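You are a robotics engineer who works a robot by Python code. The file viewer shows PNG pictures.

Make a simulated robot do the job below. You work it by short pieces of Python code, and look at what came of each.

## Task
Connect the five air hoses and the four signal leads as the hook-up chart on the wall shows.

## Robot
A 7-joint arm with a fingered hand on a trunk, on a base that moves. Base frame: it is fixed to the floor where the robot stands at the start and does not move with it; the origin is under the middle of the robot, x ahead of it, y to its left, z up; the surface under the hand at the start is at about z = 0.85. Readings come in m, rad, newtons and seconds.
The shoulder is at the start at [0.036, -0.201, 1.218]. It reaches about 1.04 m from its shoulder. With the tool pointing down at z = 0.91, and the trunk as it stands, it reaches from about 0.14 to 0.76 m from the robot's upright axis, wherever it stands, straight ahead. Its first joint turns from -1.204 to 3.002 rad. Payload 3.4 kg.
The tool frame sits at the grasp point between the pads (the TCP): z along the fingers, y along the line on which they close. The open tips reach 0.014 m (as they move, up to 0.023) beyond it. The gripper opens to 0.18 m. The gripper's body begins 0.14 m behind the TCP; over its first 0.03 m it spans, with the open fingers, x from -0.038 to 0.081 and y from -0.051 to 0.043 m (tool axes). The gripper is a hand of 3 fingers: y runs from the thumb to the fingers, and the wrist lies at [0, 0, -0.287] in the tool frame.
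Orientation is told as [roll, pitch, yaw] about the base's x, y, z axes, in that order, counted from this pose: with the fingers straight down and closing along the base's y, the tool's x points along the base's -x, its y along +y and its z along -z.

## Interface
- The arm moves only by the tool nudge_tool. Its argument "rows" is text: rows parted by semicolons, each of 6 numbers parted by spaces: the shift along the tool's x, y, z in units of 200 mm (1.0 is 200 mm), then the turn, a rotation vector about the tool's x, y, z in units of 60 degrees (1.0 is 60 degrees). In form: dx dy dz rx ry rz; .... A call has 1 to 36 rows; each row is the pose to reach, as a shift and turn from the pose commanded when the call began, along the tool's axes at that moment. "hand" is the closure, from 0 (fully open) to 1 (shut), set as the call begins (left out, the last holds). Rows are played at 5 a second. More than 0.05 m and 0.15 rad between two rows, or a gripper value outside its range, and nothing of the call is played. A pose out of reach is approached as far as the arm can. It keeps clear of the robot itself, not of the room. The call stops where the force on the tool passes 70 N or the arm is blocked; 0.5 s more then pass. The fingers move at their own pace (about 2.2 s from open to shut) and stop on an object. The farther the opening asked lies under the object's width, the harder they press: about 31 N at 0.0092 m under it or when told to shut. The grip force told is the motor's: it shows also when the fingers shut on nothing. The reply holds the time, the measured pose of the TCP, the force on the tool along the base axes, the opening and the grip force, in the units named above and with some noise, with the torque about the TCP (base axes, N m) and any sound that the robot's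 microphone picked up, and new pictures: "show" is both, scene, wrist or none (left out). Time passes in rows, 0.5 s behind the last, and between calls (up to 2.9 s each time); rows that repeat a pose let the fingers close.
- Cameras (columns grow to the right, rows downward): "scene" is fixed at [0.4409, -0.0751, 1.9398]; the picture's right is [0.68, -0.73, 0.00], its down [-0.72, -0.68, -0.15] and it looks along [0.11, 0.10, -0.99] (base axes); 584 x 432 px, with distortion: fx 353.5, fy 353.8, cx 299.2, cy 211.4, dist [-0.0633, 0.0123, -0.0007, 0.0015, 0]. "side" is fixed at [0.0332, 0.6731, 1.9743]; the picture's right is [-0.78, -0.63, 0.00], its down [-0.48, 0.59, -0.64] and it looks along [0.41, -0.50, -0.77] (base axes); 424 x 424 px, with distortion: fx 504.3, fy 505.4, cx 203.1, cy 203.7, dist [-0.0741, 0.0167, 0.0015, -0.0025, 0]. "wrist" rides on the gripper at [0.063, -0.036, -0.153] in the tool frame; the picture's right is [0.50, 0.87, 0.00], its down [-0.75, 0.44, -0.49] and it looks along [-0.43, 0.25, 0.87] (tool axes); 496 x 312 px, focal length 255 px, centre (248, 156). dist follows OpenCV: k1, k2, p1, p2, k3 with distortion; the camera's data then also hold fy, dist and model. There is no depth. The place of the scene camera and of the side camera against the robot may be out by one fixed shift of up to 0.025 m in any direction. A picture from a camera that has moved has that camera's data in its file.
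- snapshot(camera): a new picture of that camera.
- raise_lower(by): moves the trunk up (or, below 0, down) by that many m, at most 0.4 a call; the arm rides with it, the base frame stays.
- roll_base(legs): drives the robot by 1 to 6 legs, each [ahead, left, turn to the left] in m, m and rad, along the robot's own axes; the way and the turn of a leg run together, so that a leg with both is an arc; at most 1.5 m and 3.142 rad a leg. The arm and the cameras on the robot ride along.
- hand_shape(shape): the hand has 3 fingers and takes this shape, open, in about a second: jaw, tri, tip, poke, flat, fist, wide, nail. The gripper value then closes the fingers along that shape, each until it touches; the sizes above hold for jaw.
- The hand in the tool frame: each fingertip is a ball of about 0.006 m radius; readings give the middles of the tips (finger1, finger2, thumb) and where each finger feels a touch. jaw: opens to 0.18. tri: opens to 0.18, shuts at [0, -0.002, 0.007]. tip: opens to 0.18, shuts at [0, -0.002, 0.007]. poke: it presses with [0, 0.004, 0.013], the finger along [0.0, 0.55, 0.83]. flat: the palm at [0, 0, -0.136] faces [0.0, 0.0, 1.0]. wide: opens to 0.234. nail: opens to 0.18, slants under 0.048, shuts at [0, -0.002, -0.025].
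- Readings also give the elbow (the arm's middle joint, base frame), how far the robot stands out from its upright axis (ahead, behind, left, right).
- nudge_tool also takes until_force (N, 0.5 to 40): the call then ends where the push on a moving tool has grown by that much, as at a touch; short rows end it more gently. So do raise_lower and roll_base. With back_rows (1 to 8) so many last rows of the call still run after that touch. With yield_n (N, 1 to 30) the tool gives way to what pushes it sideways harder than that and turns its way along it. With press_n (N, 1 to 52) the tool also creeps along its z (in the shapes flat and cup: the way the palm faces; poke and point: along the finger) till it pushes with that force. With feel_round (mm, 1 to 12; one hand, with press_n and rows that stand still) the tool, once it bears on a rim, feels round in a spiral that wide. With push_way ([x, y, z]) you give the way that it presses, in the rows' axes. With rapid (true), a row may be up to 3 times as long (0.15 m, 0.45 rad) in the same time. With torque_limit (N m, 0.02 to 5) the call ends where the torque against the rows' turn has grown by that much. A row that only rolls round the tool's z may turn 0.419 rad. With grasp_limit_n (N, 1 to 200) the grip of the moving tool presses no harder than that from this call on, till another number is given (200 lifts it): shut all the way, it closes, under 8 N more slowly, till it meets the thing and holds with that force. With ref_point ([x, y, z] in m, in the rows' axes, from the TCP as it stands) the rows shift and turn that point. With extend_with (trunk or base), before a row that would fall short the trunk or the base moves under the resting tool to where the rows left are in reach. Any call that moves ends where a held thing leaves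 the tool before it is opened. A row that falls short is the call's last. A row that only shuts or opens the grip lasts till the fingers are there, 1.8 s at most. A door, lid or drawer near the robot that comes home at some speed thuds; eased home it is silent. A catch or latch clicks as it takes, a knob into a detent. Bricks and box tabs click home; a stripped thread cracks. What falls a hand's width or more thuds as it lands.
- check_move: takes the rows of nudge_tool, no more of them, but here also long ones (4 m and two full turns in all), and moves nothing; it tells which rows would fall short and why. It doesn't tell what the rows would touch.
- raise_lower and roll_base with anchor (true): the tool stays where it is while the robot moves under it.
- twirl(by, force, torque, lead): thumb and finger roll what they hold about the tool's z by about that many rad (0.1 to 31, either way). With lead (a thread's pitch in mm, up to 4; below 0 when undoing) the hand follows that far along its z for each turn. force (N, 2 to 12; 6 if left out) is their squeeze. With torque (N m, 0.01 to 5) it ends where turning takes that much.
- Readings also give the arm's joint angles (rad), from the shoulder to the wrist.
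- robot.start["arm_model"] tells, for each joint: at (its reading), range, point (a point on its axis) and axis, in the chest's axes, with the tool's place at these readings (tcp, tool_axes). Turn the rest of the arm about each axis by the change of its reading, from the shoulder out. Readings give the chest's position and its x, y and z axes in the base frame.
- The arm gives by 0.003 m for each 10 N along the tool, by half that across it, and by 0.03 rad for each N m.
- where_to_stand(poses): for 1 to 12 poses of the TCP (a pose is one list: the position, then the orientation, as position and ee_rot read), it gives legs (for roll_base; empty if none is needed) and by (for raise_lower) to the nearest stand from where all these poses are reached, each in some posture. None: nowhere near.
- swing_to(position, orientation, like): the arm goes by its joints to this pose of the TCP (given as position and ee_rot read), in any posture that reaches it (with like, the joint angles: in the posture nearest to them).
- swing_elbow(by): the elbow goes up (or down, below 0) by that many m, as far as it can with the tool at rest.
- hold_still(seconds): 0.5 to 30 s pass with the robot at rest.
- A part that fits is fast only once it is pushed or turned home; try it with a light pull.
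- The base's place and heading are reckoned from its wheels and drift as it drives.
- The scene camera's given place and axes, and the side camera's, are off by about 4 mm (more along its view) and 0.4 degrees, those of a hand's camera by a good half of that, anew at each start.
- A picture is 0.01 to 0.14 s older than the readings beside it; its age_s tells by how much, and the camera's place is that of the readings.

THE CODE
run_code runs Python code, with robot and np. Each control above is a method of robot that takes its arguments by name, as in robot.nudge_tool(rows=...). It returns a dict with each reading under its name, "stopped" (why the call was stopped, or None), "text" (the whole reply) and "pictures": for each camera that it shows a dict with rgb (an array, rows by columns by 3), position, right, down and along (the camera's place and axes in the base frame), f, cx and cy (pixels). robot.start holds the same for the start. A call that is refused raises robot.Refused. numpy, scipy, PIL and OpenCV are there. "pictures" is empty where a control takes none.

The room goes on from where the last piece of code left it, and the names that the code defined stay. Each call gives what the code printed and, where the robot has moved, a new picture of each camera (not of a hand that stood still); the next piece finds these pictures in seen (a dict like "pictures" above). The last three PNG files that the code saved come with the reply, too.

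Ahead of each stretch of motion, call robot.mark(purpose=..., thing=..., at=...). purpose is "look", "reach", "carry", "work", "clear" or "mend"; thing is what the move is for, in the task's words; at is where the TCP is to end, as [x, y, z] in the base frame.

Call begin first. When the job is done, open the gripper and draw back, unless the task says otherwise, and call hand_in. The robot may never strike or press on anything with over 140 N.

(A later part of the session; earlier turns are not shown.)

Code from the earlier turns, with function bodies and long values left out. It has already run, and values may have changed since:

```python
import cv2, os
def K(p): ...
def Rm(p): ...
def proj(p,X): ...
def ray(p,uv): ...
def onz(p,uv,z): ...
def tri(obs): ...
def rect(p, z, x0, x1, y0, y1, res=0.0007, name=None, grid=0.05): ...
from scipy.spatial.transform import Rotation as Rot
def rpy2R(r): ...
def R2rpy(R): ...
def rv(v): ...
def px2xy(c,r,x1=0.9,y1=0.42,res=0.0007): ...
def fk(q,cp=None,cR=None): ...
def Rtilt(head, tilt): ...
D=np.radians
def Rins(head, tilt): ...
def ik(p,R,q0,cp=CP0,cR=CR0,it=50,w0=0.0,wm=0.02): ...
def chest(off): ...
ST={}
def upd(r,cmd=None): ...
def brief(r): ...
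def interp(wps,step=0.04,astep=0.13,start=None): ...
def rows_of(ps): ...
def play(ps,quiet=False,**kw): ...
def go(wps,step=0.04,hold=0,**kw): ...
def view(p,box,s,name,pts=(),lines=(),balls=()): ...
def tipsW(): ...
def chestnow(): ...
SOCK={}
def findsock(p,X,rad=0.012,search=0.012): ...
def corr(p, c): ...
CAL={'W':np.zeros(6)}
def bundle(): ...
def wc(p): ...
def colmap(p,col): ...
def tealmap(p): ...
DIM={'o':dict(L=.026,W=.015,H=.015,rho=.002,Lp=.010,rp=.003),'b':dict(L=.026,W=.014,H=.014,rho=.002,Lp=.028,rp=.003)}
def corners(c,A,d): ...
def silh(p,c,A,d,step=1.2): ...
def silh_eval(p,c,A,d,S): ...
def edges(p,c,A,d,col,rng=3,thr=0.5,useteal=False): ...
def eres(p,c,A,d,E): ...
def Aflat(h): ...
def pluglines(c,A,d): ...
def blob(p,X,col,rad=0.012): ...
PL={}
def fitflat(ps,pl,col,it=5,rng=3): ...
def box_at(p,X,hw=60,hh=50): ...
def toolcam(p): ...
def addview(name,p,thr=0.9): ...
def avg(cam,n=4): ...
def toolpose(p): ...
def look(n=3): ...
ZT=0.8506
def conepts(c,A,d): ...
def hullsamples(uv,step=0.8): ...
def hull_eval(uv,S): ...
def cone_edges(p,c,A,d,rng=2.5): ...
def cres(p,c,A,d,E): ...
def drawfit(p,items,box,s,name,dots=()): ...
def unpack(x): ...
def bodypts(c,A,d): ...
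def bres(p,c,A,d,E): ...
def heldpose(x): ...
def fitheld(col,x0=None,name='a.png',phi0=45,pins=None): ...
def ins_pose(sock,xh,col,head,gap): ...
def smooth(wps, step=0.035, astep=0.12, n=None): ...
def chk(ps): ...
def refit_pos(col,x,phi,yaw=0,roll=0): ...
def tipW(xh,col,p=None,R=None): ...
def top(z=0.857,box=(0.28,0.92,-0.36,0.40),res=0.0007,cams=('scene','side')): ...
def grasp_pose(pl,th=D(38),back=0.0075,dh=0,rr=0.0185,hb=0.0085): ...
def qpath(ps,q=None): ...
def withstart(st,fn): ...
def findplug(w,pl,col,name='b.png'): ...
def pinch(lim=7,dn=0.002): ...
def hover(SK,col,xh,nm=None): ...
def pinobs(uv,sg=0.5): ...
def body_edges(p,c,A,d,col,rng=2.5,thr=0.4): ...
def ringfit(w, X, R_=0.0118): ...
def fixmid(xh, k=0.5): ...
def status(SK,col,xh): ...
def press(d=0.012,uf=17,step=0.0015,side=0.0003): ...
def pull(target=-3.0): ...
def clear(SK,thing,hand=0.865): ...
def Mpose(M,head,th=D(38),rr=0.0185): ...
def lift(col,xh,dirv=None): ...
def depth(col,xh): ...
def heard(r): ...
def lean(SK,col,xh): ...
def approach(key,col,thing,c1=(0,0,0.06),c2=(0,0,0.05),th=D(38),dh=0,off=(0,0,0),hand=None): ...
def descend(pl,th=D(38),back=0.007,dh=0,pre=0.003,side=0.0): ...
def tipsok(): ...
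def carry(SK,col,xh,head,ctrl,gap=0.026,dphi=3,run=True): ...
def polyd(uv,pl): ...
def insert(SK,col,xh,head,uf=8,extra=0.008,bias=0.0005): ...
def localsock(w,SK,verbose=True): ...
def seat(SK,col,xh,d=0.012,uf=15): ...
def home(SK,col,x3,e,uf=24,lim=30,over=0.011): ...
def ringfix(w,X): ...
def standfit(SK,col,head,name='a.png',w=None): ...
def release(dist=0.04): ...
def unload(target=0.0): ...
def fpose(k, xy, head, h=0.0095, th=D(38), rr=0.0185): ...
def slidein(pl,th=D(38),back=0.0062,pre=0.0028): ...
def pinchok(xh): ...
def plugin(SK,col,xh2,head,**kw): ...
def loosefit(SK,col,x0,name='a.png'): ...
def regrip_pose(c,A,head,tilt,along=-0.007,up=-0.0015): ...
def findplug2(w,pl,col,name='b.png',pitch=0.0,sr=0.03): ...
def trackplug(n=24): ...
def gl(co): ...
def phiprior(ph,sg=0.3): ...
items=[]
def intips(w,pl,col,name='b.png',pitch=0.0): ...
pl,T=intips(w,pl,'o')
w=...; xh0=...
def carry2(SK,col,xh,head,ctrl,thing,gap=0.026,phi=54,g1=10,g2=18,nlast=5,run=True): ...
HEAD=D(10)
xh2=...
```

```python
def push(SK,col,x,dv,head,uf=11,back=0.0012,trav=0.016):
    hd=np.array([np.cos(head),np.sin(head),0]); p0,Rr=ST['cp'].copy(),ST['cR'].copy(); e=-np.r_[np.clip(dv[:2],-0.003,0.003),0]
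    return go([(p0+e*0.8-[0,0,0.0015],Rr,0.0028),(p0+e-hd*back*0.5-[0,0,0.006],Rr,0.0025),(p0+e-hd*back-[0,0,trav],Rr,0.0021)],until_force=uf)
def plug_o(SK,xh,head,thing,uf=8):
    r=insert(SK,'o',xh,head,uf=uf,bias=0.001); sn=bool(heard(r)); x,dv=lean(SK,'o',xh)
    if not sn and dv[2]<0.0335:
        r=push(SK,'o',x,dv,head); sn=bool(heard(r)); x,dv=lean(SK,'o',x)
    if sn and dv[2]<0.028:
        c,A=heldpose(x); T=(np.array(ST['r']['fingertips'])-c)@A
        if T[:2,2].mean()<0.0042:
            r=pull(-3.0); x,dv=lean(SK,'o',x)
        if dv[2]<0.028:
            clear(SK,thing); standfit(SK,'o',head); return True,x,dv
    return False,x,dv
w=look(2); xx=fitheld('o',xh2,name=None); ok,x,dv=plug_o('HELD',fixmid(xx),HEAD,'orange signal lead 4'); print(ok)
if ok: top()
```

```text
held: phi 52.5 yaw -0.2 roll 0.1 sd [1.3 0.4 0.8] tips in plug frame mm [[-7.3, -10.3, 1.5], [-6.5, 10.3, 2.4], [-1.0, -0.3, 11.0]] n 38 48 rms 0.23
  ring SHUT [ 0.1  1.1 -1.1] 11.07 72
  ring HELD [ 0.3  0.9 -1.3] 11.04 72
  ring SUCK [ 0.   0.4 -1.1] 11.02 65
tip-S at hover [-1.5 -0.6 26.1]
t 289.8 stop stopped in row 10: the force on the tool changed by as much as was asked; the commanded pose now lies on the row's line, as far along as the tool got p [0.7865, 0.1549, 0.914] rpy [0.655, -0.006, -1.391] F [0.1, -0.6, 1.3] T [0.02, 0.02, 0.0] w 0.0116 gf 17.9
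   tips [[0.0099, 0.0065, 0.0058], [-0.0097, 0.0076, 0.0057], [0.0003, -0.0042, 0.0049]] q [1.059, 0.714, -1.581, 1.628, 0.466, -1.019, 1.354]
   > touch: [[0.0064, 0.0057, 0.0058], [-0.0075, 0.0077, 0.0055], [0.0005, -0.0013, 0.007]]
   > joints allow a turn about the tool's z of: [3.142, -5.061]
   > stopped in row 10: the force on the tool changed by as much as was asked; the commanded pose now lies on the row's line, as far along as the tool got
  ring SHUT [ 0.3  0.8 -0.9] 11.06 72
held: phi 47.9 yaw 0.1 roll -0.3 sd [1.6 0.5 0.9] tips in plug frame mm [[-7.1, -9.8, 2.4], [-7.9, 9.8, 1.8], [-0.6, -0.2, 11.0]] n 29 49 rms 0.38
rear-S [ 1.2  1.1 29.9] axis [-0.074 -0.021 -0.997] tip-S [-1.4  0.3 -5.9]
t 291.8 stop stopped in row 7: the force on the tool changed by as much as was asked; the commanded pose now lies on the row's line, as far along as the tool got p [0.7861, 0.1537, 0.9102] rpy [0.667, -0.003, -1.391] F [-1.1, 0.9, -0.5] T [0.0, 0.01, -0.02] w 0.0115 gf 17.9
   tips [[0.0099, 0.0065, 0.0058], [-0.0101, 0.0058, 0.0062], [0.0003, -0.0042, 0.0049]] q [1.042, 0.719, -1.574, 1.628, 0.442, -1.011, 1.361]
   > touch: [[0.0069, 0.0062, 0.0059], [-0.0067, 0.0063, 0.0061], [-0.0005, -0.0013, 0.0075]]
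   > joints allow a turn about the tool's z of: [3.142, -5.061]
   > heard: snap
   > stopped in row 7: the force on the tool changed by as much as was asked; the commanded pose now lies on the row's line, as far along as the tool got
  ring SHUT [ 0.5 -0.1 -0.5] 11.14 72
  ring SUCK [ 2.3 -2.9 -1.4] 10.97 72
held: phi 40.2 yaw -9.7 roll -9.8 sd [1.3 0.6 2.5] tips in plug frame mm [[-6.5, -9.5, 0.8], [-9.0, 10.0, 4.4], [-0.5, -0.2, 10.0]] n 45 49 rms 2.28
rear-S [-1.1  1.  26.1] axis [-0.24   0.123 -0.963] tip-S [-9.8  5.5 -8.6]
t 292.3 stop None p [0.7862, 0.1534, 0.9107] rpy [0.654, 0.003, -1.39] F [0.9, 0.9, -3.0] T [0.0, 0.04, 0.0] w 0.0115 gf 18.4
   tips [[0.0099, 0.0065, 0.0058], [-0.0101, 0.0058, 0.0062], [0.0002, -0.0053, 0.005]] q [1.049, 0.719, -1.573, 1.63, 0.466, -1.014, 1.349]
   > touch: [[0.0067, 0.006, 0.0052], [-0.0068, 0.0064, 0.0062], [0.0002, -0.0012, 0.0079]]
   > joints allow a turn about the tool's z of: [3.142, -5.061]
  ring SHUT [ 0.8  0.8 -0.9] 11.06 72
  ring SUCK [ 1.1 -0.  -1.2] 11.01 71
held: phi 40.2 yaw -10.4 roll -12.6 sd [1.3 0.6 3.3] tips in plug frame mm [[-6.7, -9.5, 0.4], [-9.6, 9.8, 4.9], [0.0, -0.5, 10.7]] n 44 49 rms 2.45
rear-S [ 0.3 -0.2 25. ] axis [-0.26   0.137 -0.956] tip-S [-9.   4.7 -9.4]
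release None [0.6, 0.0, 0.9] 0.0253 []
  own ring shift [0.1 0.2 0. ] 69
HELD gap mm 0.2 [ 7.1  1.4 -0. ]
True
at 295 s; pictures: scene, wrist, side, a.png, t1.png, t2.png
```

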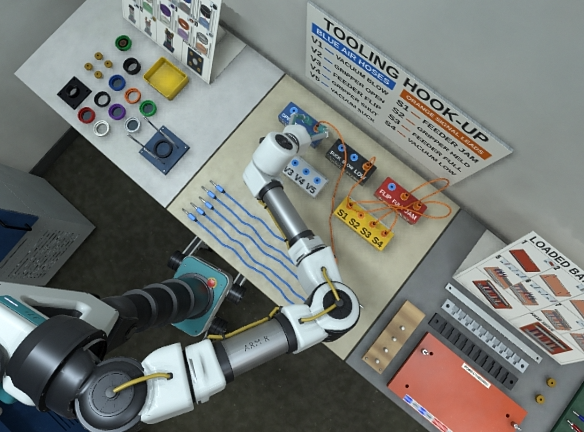

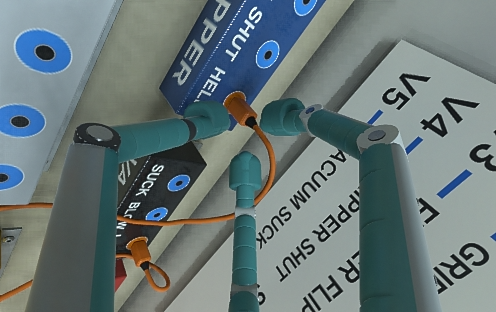

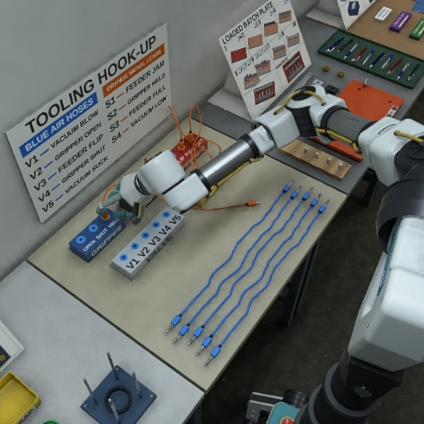

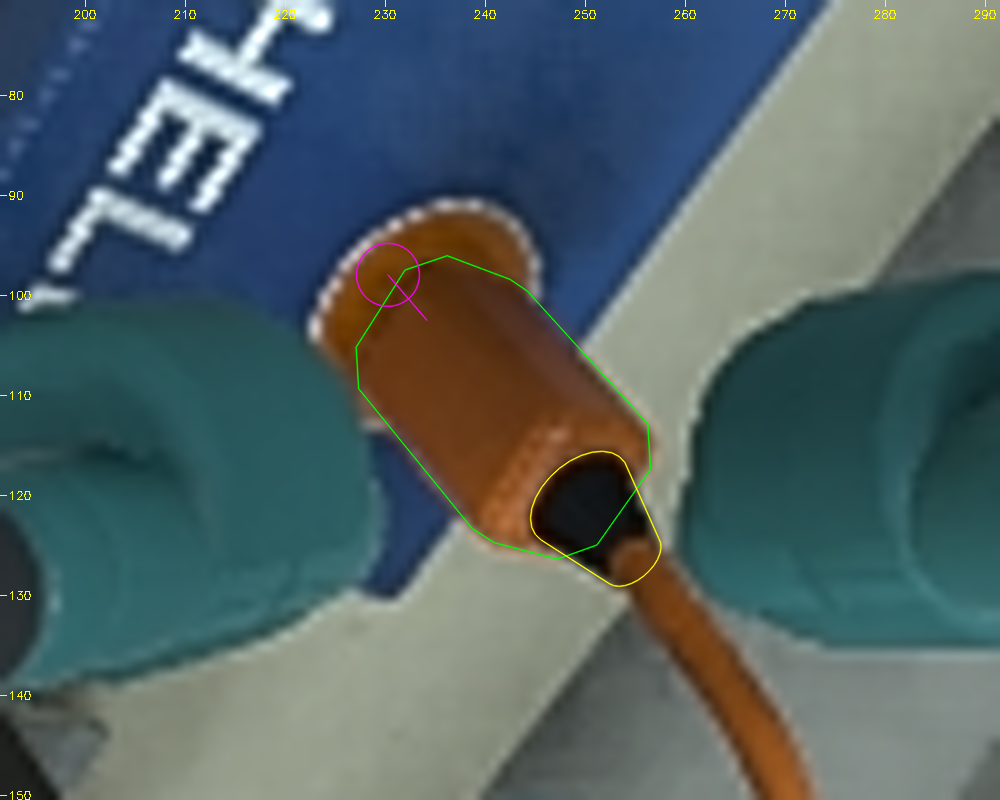

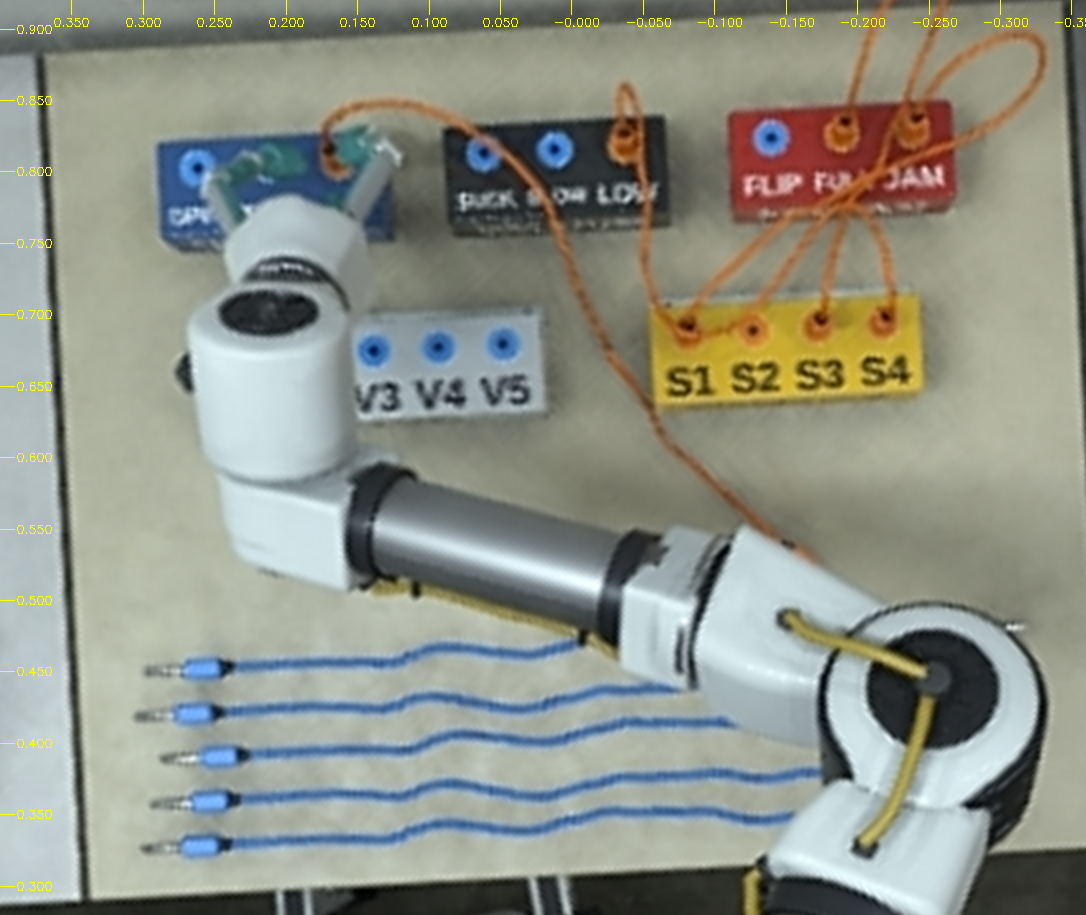

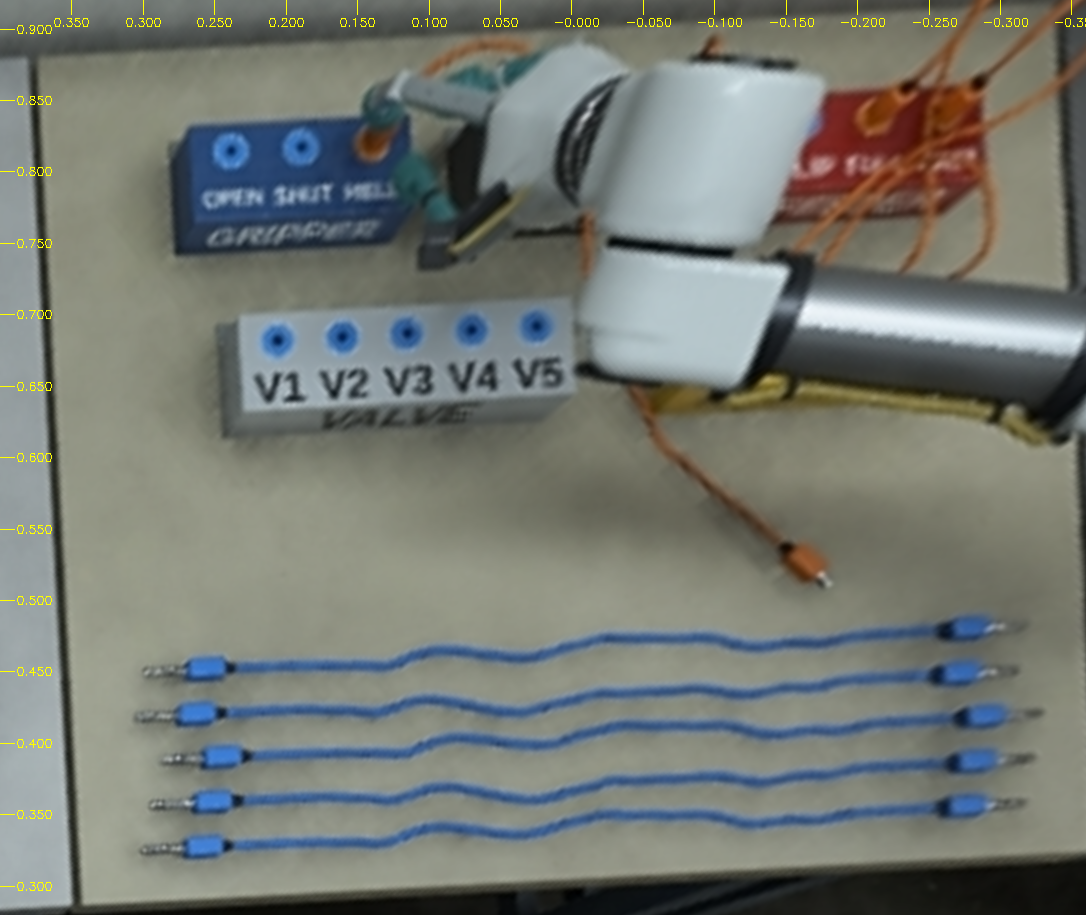

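```python
PL['o4R']=fitflat([ST['side']],[0.526,-0.163,D(-130)],'o')
w=approach('o4R','o','orange signal lead 4: second plug',c1=(-0.12,0.0,0.10),c2=(-0.05,0,0.09))
view(w,(0,0,496,312),2,'w.png')
```

```text
fit [ 0.5266 -0.1619 -2.321 ] deg -133.0 n 16 rms 0.1
t 298.6 stop None p [0.5468, -0.1445, 0.9004] rpy [-0.666, 0.0, -0.745] F [-0.1, -0.5, -0.1] T [-0.03, 0.01, -0.01] w 0.0253 gf 0.1
   tips [[0.0159, 0.0089, 0.0066], [-0.0155, 0.009, 0.007], [0.0002, -0.0194, 0.0075]] q [1.199, 0.892, -1.686, 1.576, 1.426, -1.831, 0.173]
   > joints allow a turn about the tool's z of: [2.793, -3.142]
blob [ 0.5232 -0.165   0.8576]
plug [ 0.5251 -0.1619 -2.2725] deg -130.2 n 94 rms 0.2
at 299 s; pictures: scene, wrist, side, b.png, w.png
```

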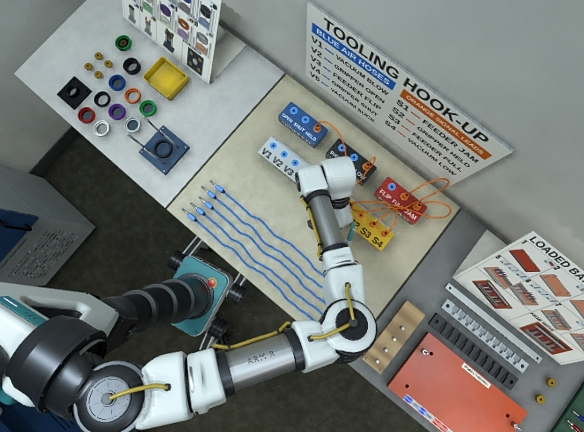

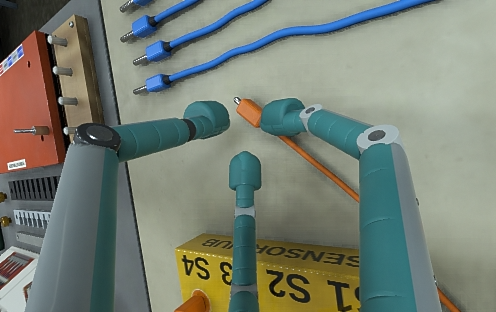

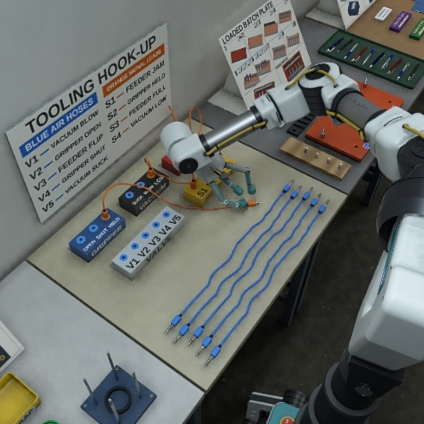

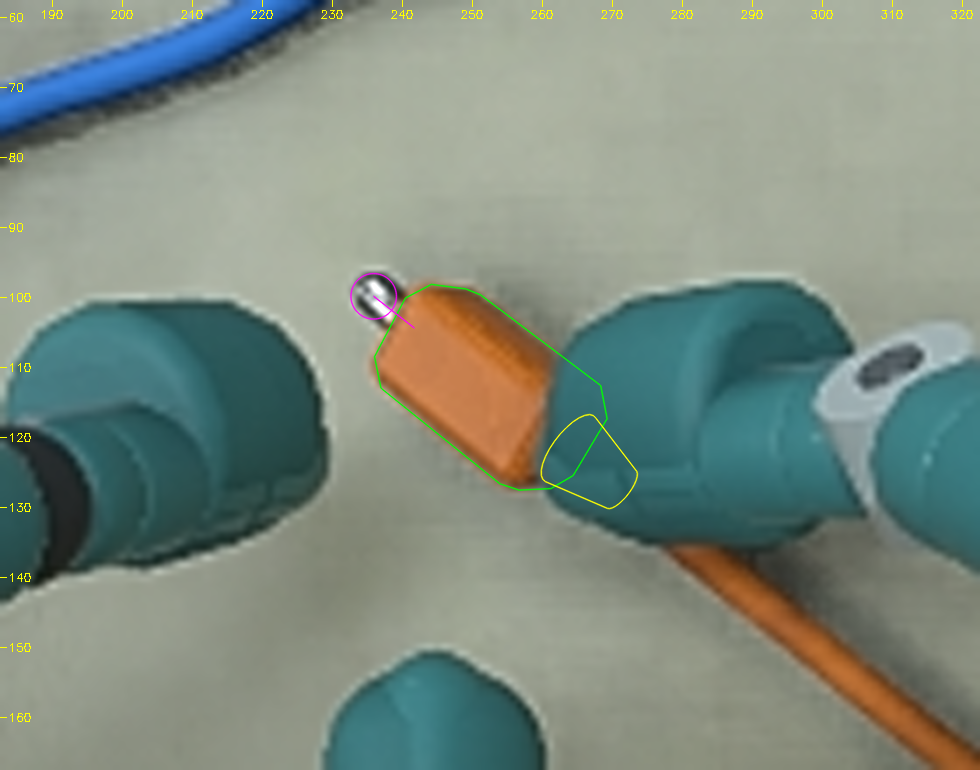

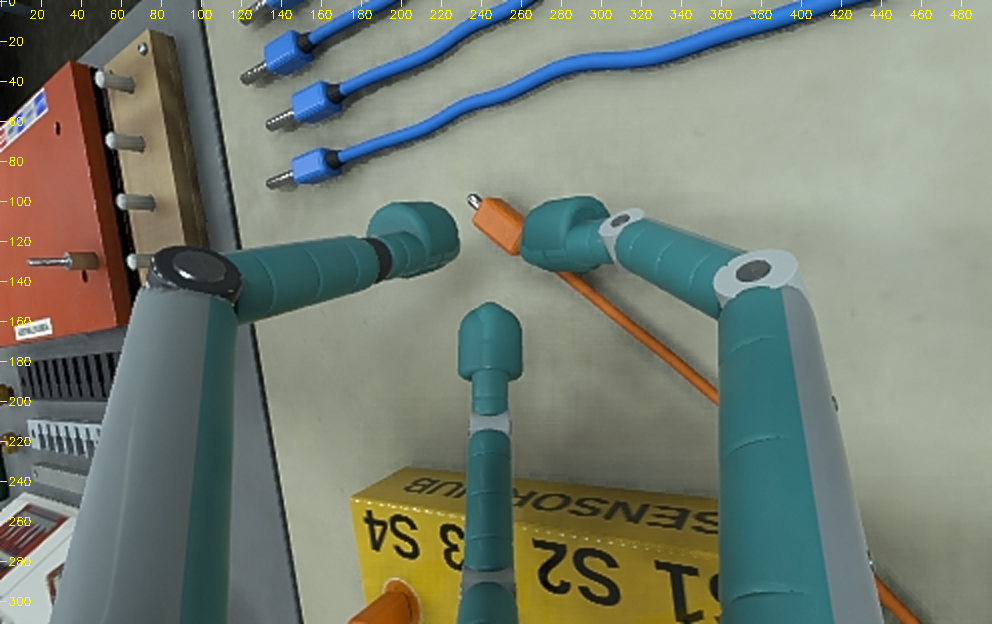

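```python
def pick(pl,col,side=0.0,back=0.0080,th=D(38)):
    w=descend(pl,back=back,side=side,th=th); pl,T=intips(w,pl,col)
    if not(tipsok() and -0.0118<T[:2,0].mean()<-0.0078): print('NOT PINCHED'); return None
    w=pinch(); xh0=fitheld(col,phi0=41); c,A=heldpose(xh0); T=(np.array(ST['r']['fingertips'])-c)@A
    if not(pinchok(xh0) and T[:2,0].mean()<-0.0045): print('POOR PINCH'); return None
    return xh0
pl=PL['o4R'].copy(); pl[2]=D(-131)
xh0=pick(pl,'o')
HEAD=D(5)
if xh0 is not None:
    xh2=carry2('S2','o',xh0,HEAD,[('s',(0.0,0.0,0.12),0.3),('e',(-0.12,0.0,0.08),0.95),('e',(-0.03,0,0.02),1)],'orange signal lead 4: second plug to S2',nlast=4)
```

```text
t 300.8 stop None p [0.5332, -0.1565, 0.8691] rpy [-0.662, -0.006, -0.723] F [-0.7, 0.4, 3.3] T [0.02, -0.01, -0.01] w 0.0234 gf 0.0
   tips [[0.0164, 0.0074, 0.0065], [-0.0155, 0.0086, 0.0068], [0.0002, -0.0194, 0.0075]] q [1.178, 0.909, -1.745, 1.6, 1.393, -1.758, 0.175]
   > touch: [[0.0136, 0.0109, 0.014], [-0.0141, 0.0118, 0.0144], -]
   > joints allow a turn about the tool's z of: [2.793, -3.142]
TCP err [ 2.4  1.1 -1.3] tips h [8.6, 7.9, 24.4]
plug [ 0.5256 -0.1614  0.858 ] deg [-130.     2.     0.3] n 163 rms 0.14
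tips in plug frame [[-11.4, -15.0, 0.9], [-11.4, 17.0, 0.0], [10.1, 0.7, 17.4]]
t 302.0 stop None p [0.5325, -0.1557, 0.8666] rpy [-0.664, -0.007, -0.722] F [0.0, 0.3, 4.0] T [-0.06, 0.1, 0.0] w 0.0146 gf 7.3
   tips [[0.0126, 0.0051, 0.0061], [-0.0105, 0.004, 0.0071], [0.0007, -0.011, 0.0062]] q [1.176, 0.906, -1.745, 1.593, 1.393, -1.758, 0.171]
   > mean force: [-0.13, 0.22, 3.96]
   > touch: [[0.0068, 0.0046, 0.0071], [-0.0065, 0.0042, 0.0066], [0.0012, -0.0117, 0.0116]]
   > joints allow a turn about the tool's z of: [2.793, -3.142]
tips h [7.8, 7.9, 17.7]
held: phi 41.3 yaw 1.3 roll 0.7 sd [1.  0.4 1.2] tips in plug frame mm [[-9.3, -11.6, 0.4], [-7.2, 11.5, 0.1], [3.2, 0.2, 10.8]] n 47 44 rms 0.37
mid None 0.0119 [0.4, 0.0, -1.0] [[0.011, 0.0059, 0.0057], [-0.0105, 0.0058, 0.0066], [-0.0003, -0.0085, 0.0065]]
t 307.6 stop None p [0.672, -0.1299, 0.9508] rpy [0.63, 0.008, -1.477] F [0.0, -0.5, -0.6] T [-0.03, -0.02, -0.04] w 0.0119 gf 18.7
   tips [[0.0099, 0.0065, 0.0056], [-0.0107, 0.0051, 0.0063], [-0.0004, -0.0051, 0.0047]] q [1.0, 1.447, -1.644, 2.073, 0.436, -0.768, 1.36]
   > touch: [[0.0072, 0.0065, 0.0056], [-0.0073, 0.0054, 0.0064], [-0.0003, -0.0009, 0.0075]]
   > joints allow a turn about the tool's z of: [1.571, -4.363]
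W26  BLOW:0.98(-1.1,-0.6) S2:0.94(0.1,0.5)
held: phi 55.5 yaw -0.8 roll -0.3 sd [1.9 0.6 0.9] tips in plug frame mm [[-11.0, -10.3, 3.7], [-9.9, 10.3, 4.5], [-5.3, 0.0, 13.8]] n 25 45 rms 0.64
at 308 s; pictures: scene, wrist, side, a.png, b.png
```

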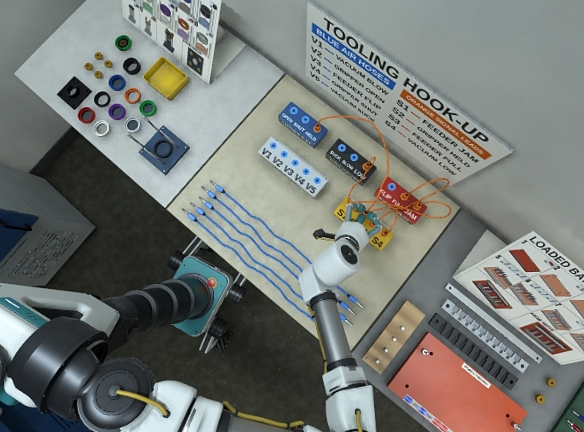

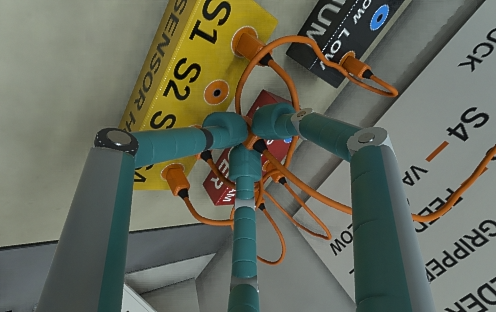

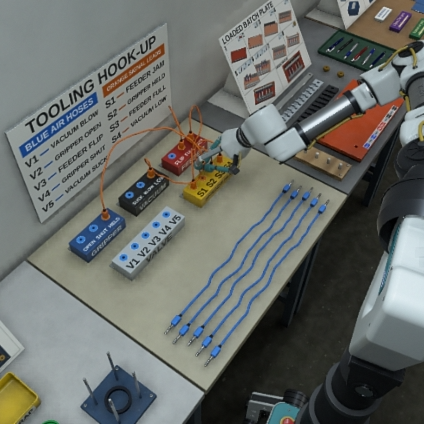

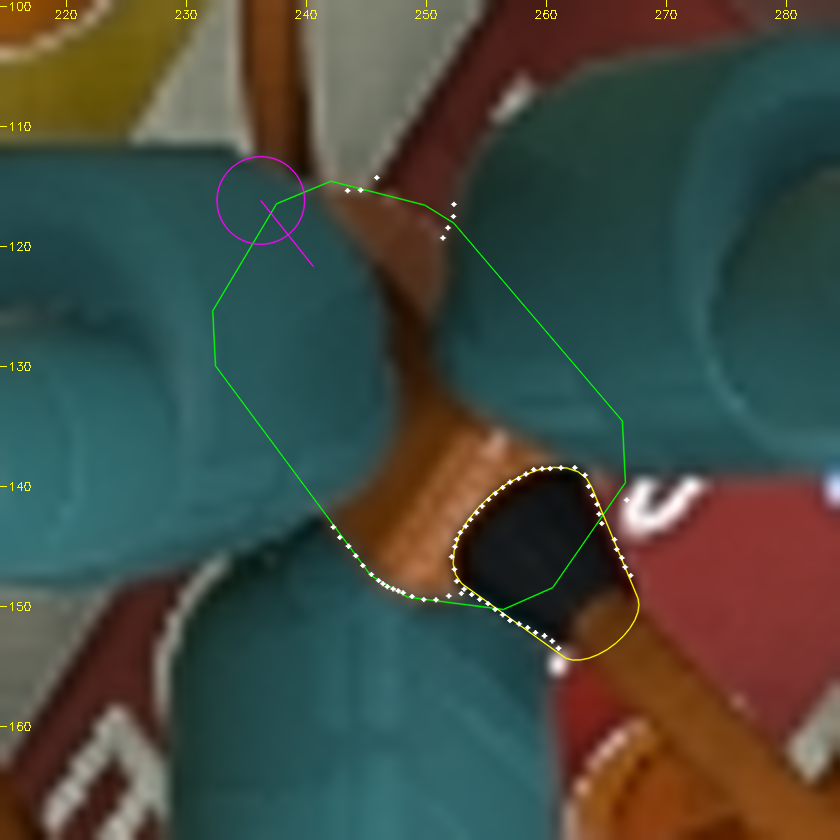

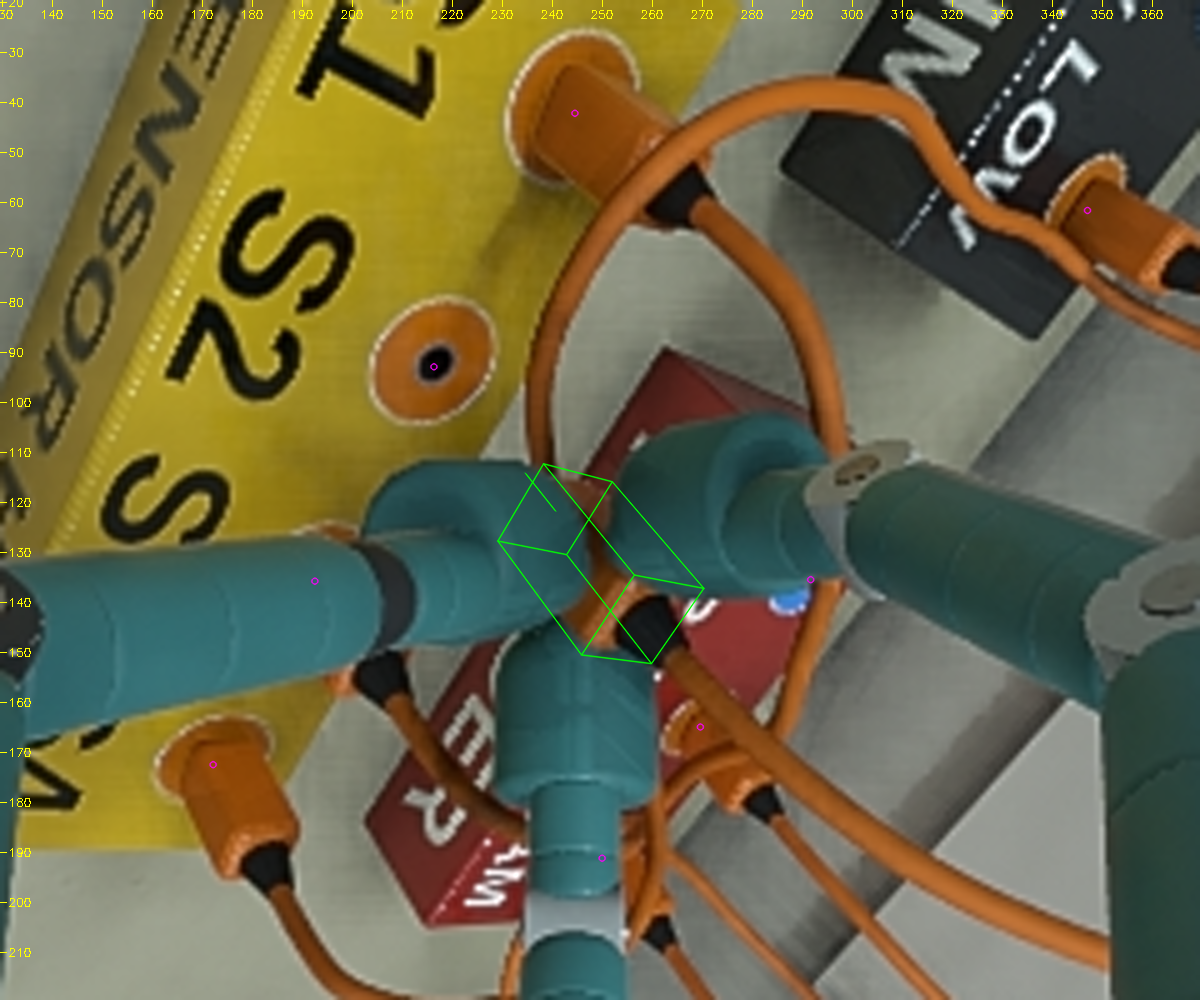

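```python
w=look(6); ps_=corr(avg('side',10),CAL['SD']); pc_=corr(avg('scene',10),CAL['SC'])
X=SOCK['S2']+[0,0.01,0.035]
view(ps_,box_at(ps_,X,28,28),16,'s.png',pts=[SOCK['S2'],tipW(xh2,'o')]); view(pc_,box_at(pc_,X,28,28),16,'s2.png',pts=[SOCK['S2'],tipW(xh2,'o')])
for uv in ((238,110),(238,95),(243,75),(255,58),(275,42)):
    print(uv,[ ((onz(w,uv,0.8905+h)-SOCK['S2'])*1e3).round(0).tolist() for h in (0.02,0.03,0.04,0.05)])
view(w,(200,70,300,170),9,'w.png')
```

```text
(238, 110) [[11.0, 0.0, 20.0], [1.0, 4.0, 30.0], [-9.0, 7.0, 40.0], [-19.0, 11.0, 50.0]]
(238, 95) [[2.0, 11.0, 20.0], [-7.0, 14.0, 30.0], [-16.0, 17.0, 40.0], [-26.0, 19.0, 50.0]]
(243, 75) [[-4.0, 26.0, 20.0], [-13.0, 28.0, 30.0], [-22.0, 29.0, 40.0], [-31.0, 31.0, 50.0]]
(255, 58) [[-3.0, 40.0, 20.0], [-12.0, 41.0, 30.0], [-21.0, 41.0, 40.0], [-30.0, 42.0, 50.0]]
(275, 42) [[4.0, 56.0, 20.0], [-5.0, 56.0, 30.0], [-15.0, 55.0, 40.0], [-24.0, 55.0, 50.0]]
at 308 s; pictures: s.png, s2.png, w.png
```

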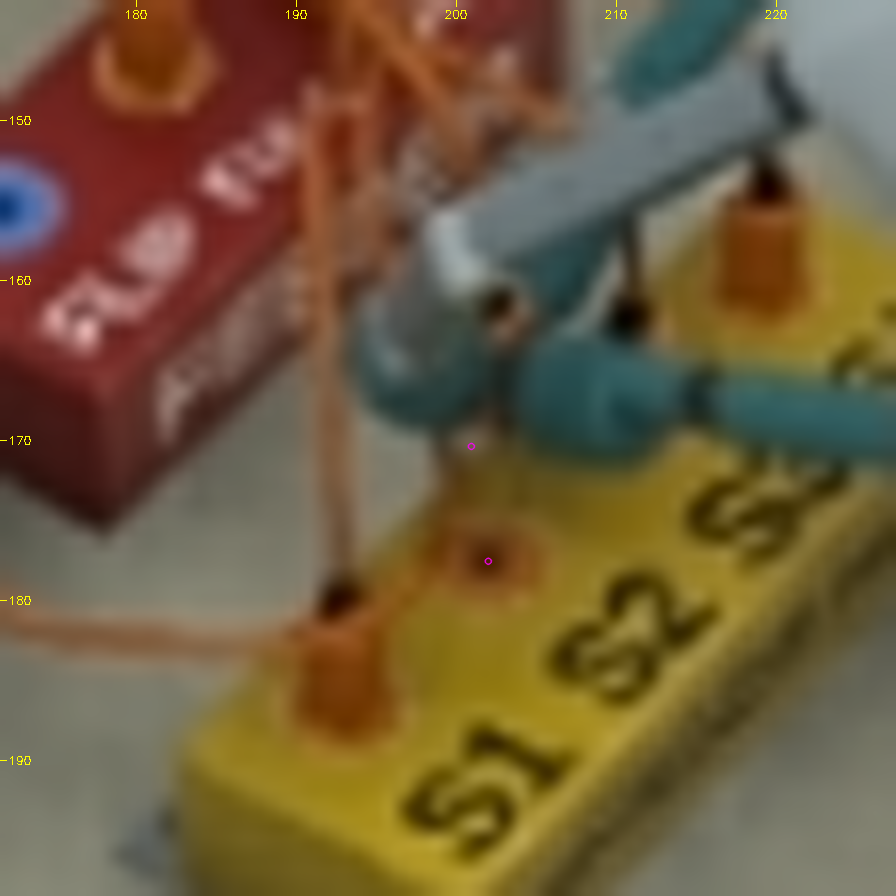

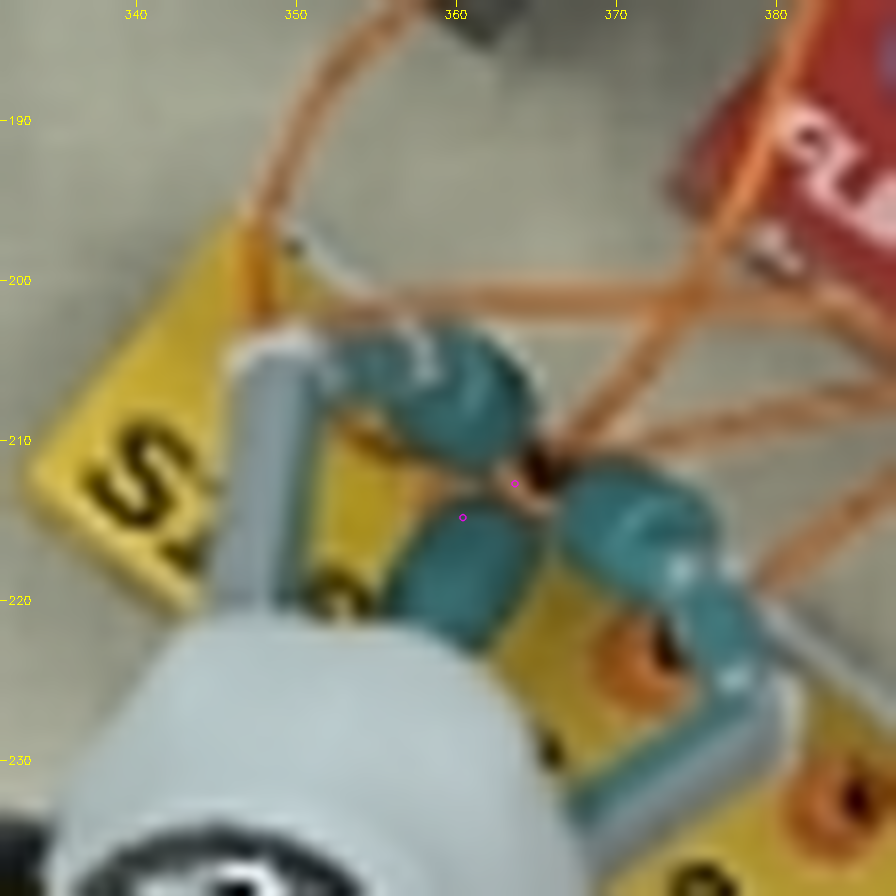

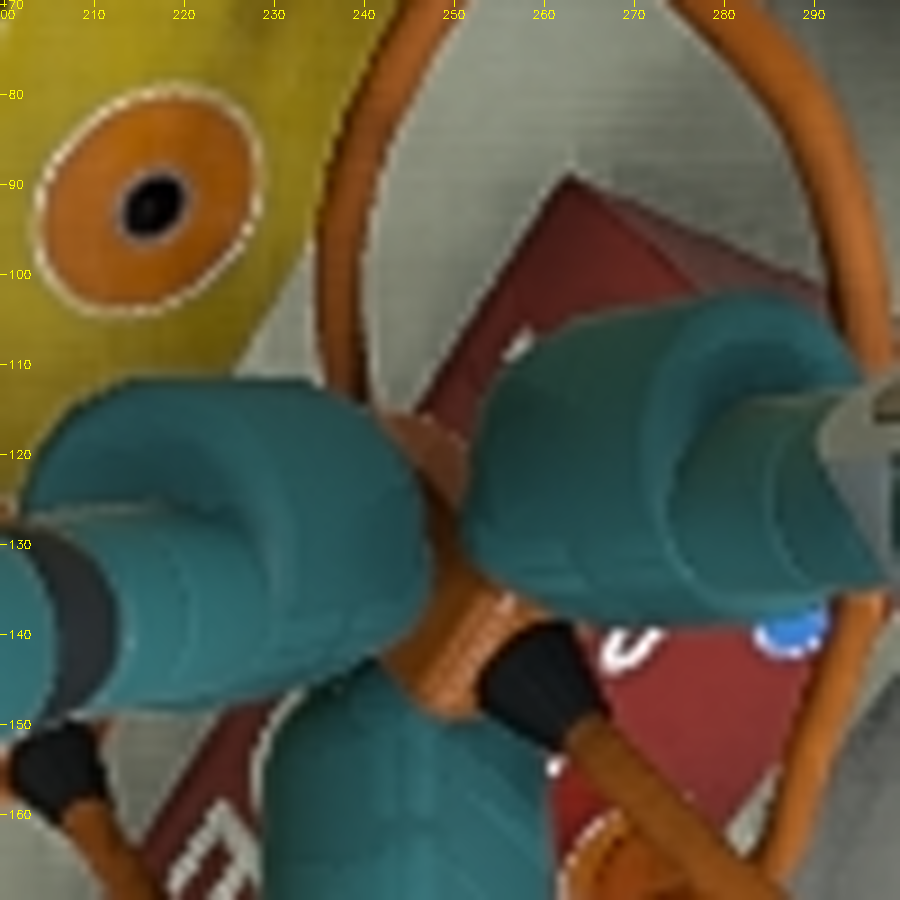

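```python
w=look(6); im=ST['W']['rgb'].copy()
big=cv2.resize(im,None,fx=8,fy=8,interpolation=cv2.INTER_NEAREST); poly=((np.array([(241.5,115.0),(247,115.7),(250,117.3),(251.8,119.5),(254,112),(250,105),(242,108)])+0.5)*8).astype(np.int32)
cv2.fillPoly(big,[poly],(150,155,135)); ST['W']['rgb']=cv2.resize(big,im.shape[1::-1],interpolation=cv2.INTER_AREA)
x0=xh2.copy(); x0[3]=D(52); xx=fitheld('o',x0,name='c.png'); ST['W']['rgb']=im
xh=fixmid(xx); S=localsock(w,'S2'); hd=np.array([np.cos(HEAD),np.sin(HEAD),0])
P=lambda dx,dy,gap:ins_pose(S+[dx,dy,0],xh,'o',HEAD,gap)
r=play(interp([P(-0.010,-0.003,0.020)+(0.008,),P(-0.011,-0.003,0.007)+(0.007,),P(-0.001,0,0.0045)+(0.005,)]))
w=look(4); xx2=fitheld('o',xh,name='a.png'); view(w,(180,50,310,180),7,'w.png',pts=[SOCK['S2']])
```

```text
held: phi 52.0 yaw -0.1 roll 0.4 sd [1.2 0.3 0.9] tips in plug frame mm [[-11.0, -10.3, 3.5], [-9.6, 10.3, 4.1], [-4.5, 0.1, 13.1]] n 34 45 rms 0.63
  ring S1 [-0.1  0.1 -0.2] 11.13 51
  ring S2 [ 0.1  0.3 -0.6] 11.13 72
  ring S4 [-0.4  1.3  0.1] 11.24 50
t 310.1 stop None p [0.6676, -0.1253, 0.9283] rpy [0.661, -0.003, -1.477] F [0.7, -0.2, 0.3] T [-0.01, 0.03, 0.05] w 0.0119 gf 17.8
   tips [[0.0099, 0.0065, 0.0056], [-0.0107, 0.0051, 0.0063], [-0.0004, -0.0051, 0.0047]] q [1.026, 1.424, -1.761, 2.044, 0.272, -0.737, 1.496]
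   > touch: [[0.0069, 0.0057, 0.0059], [-0.0068, 0.0055, 0.0061], [-0.0001, -0.0013, 0.008]]
   > joints allow a turn about the tool's z of: [1.571, -4.712]
held: phi 51.1 yaw -0.3 roll -0.1 sd [1.2 0.4 0.8] tips in plug frame mm [[-10.8, -10.3, 3.0], [-9.5, 10.3, 3.6], [-4.3, 0.0, 12.6]] n 31 46 rms 0.44
at 310 s; pictures: scene, wrist, side, c.png, a.png, w.png
```

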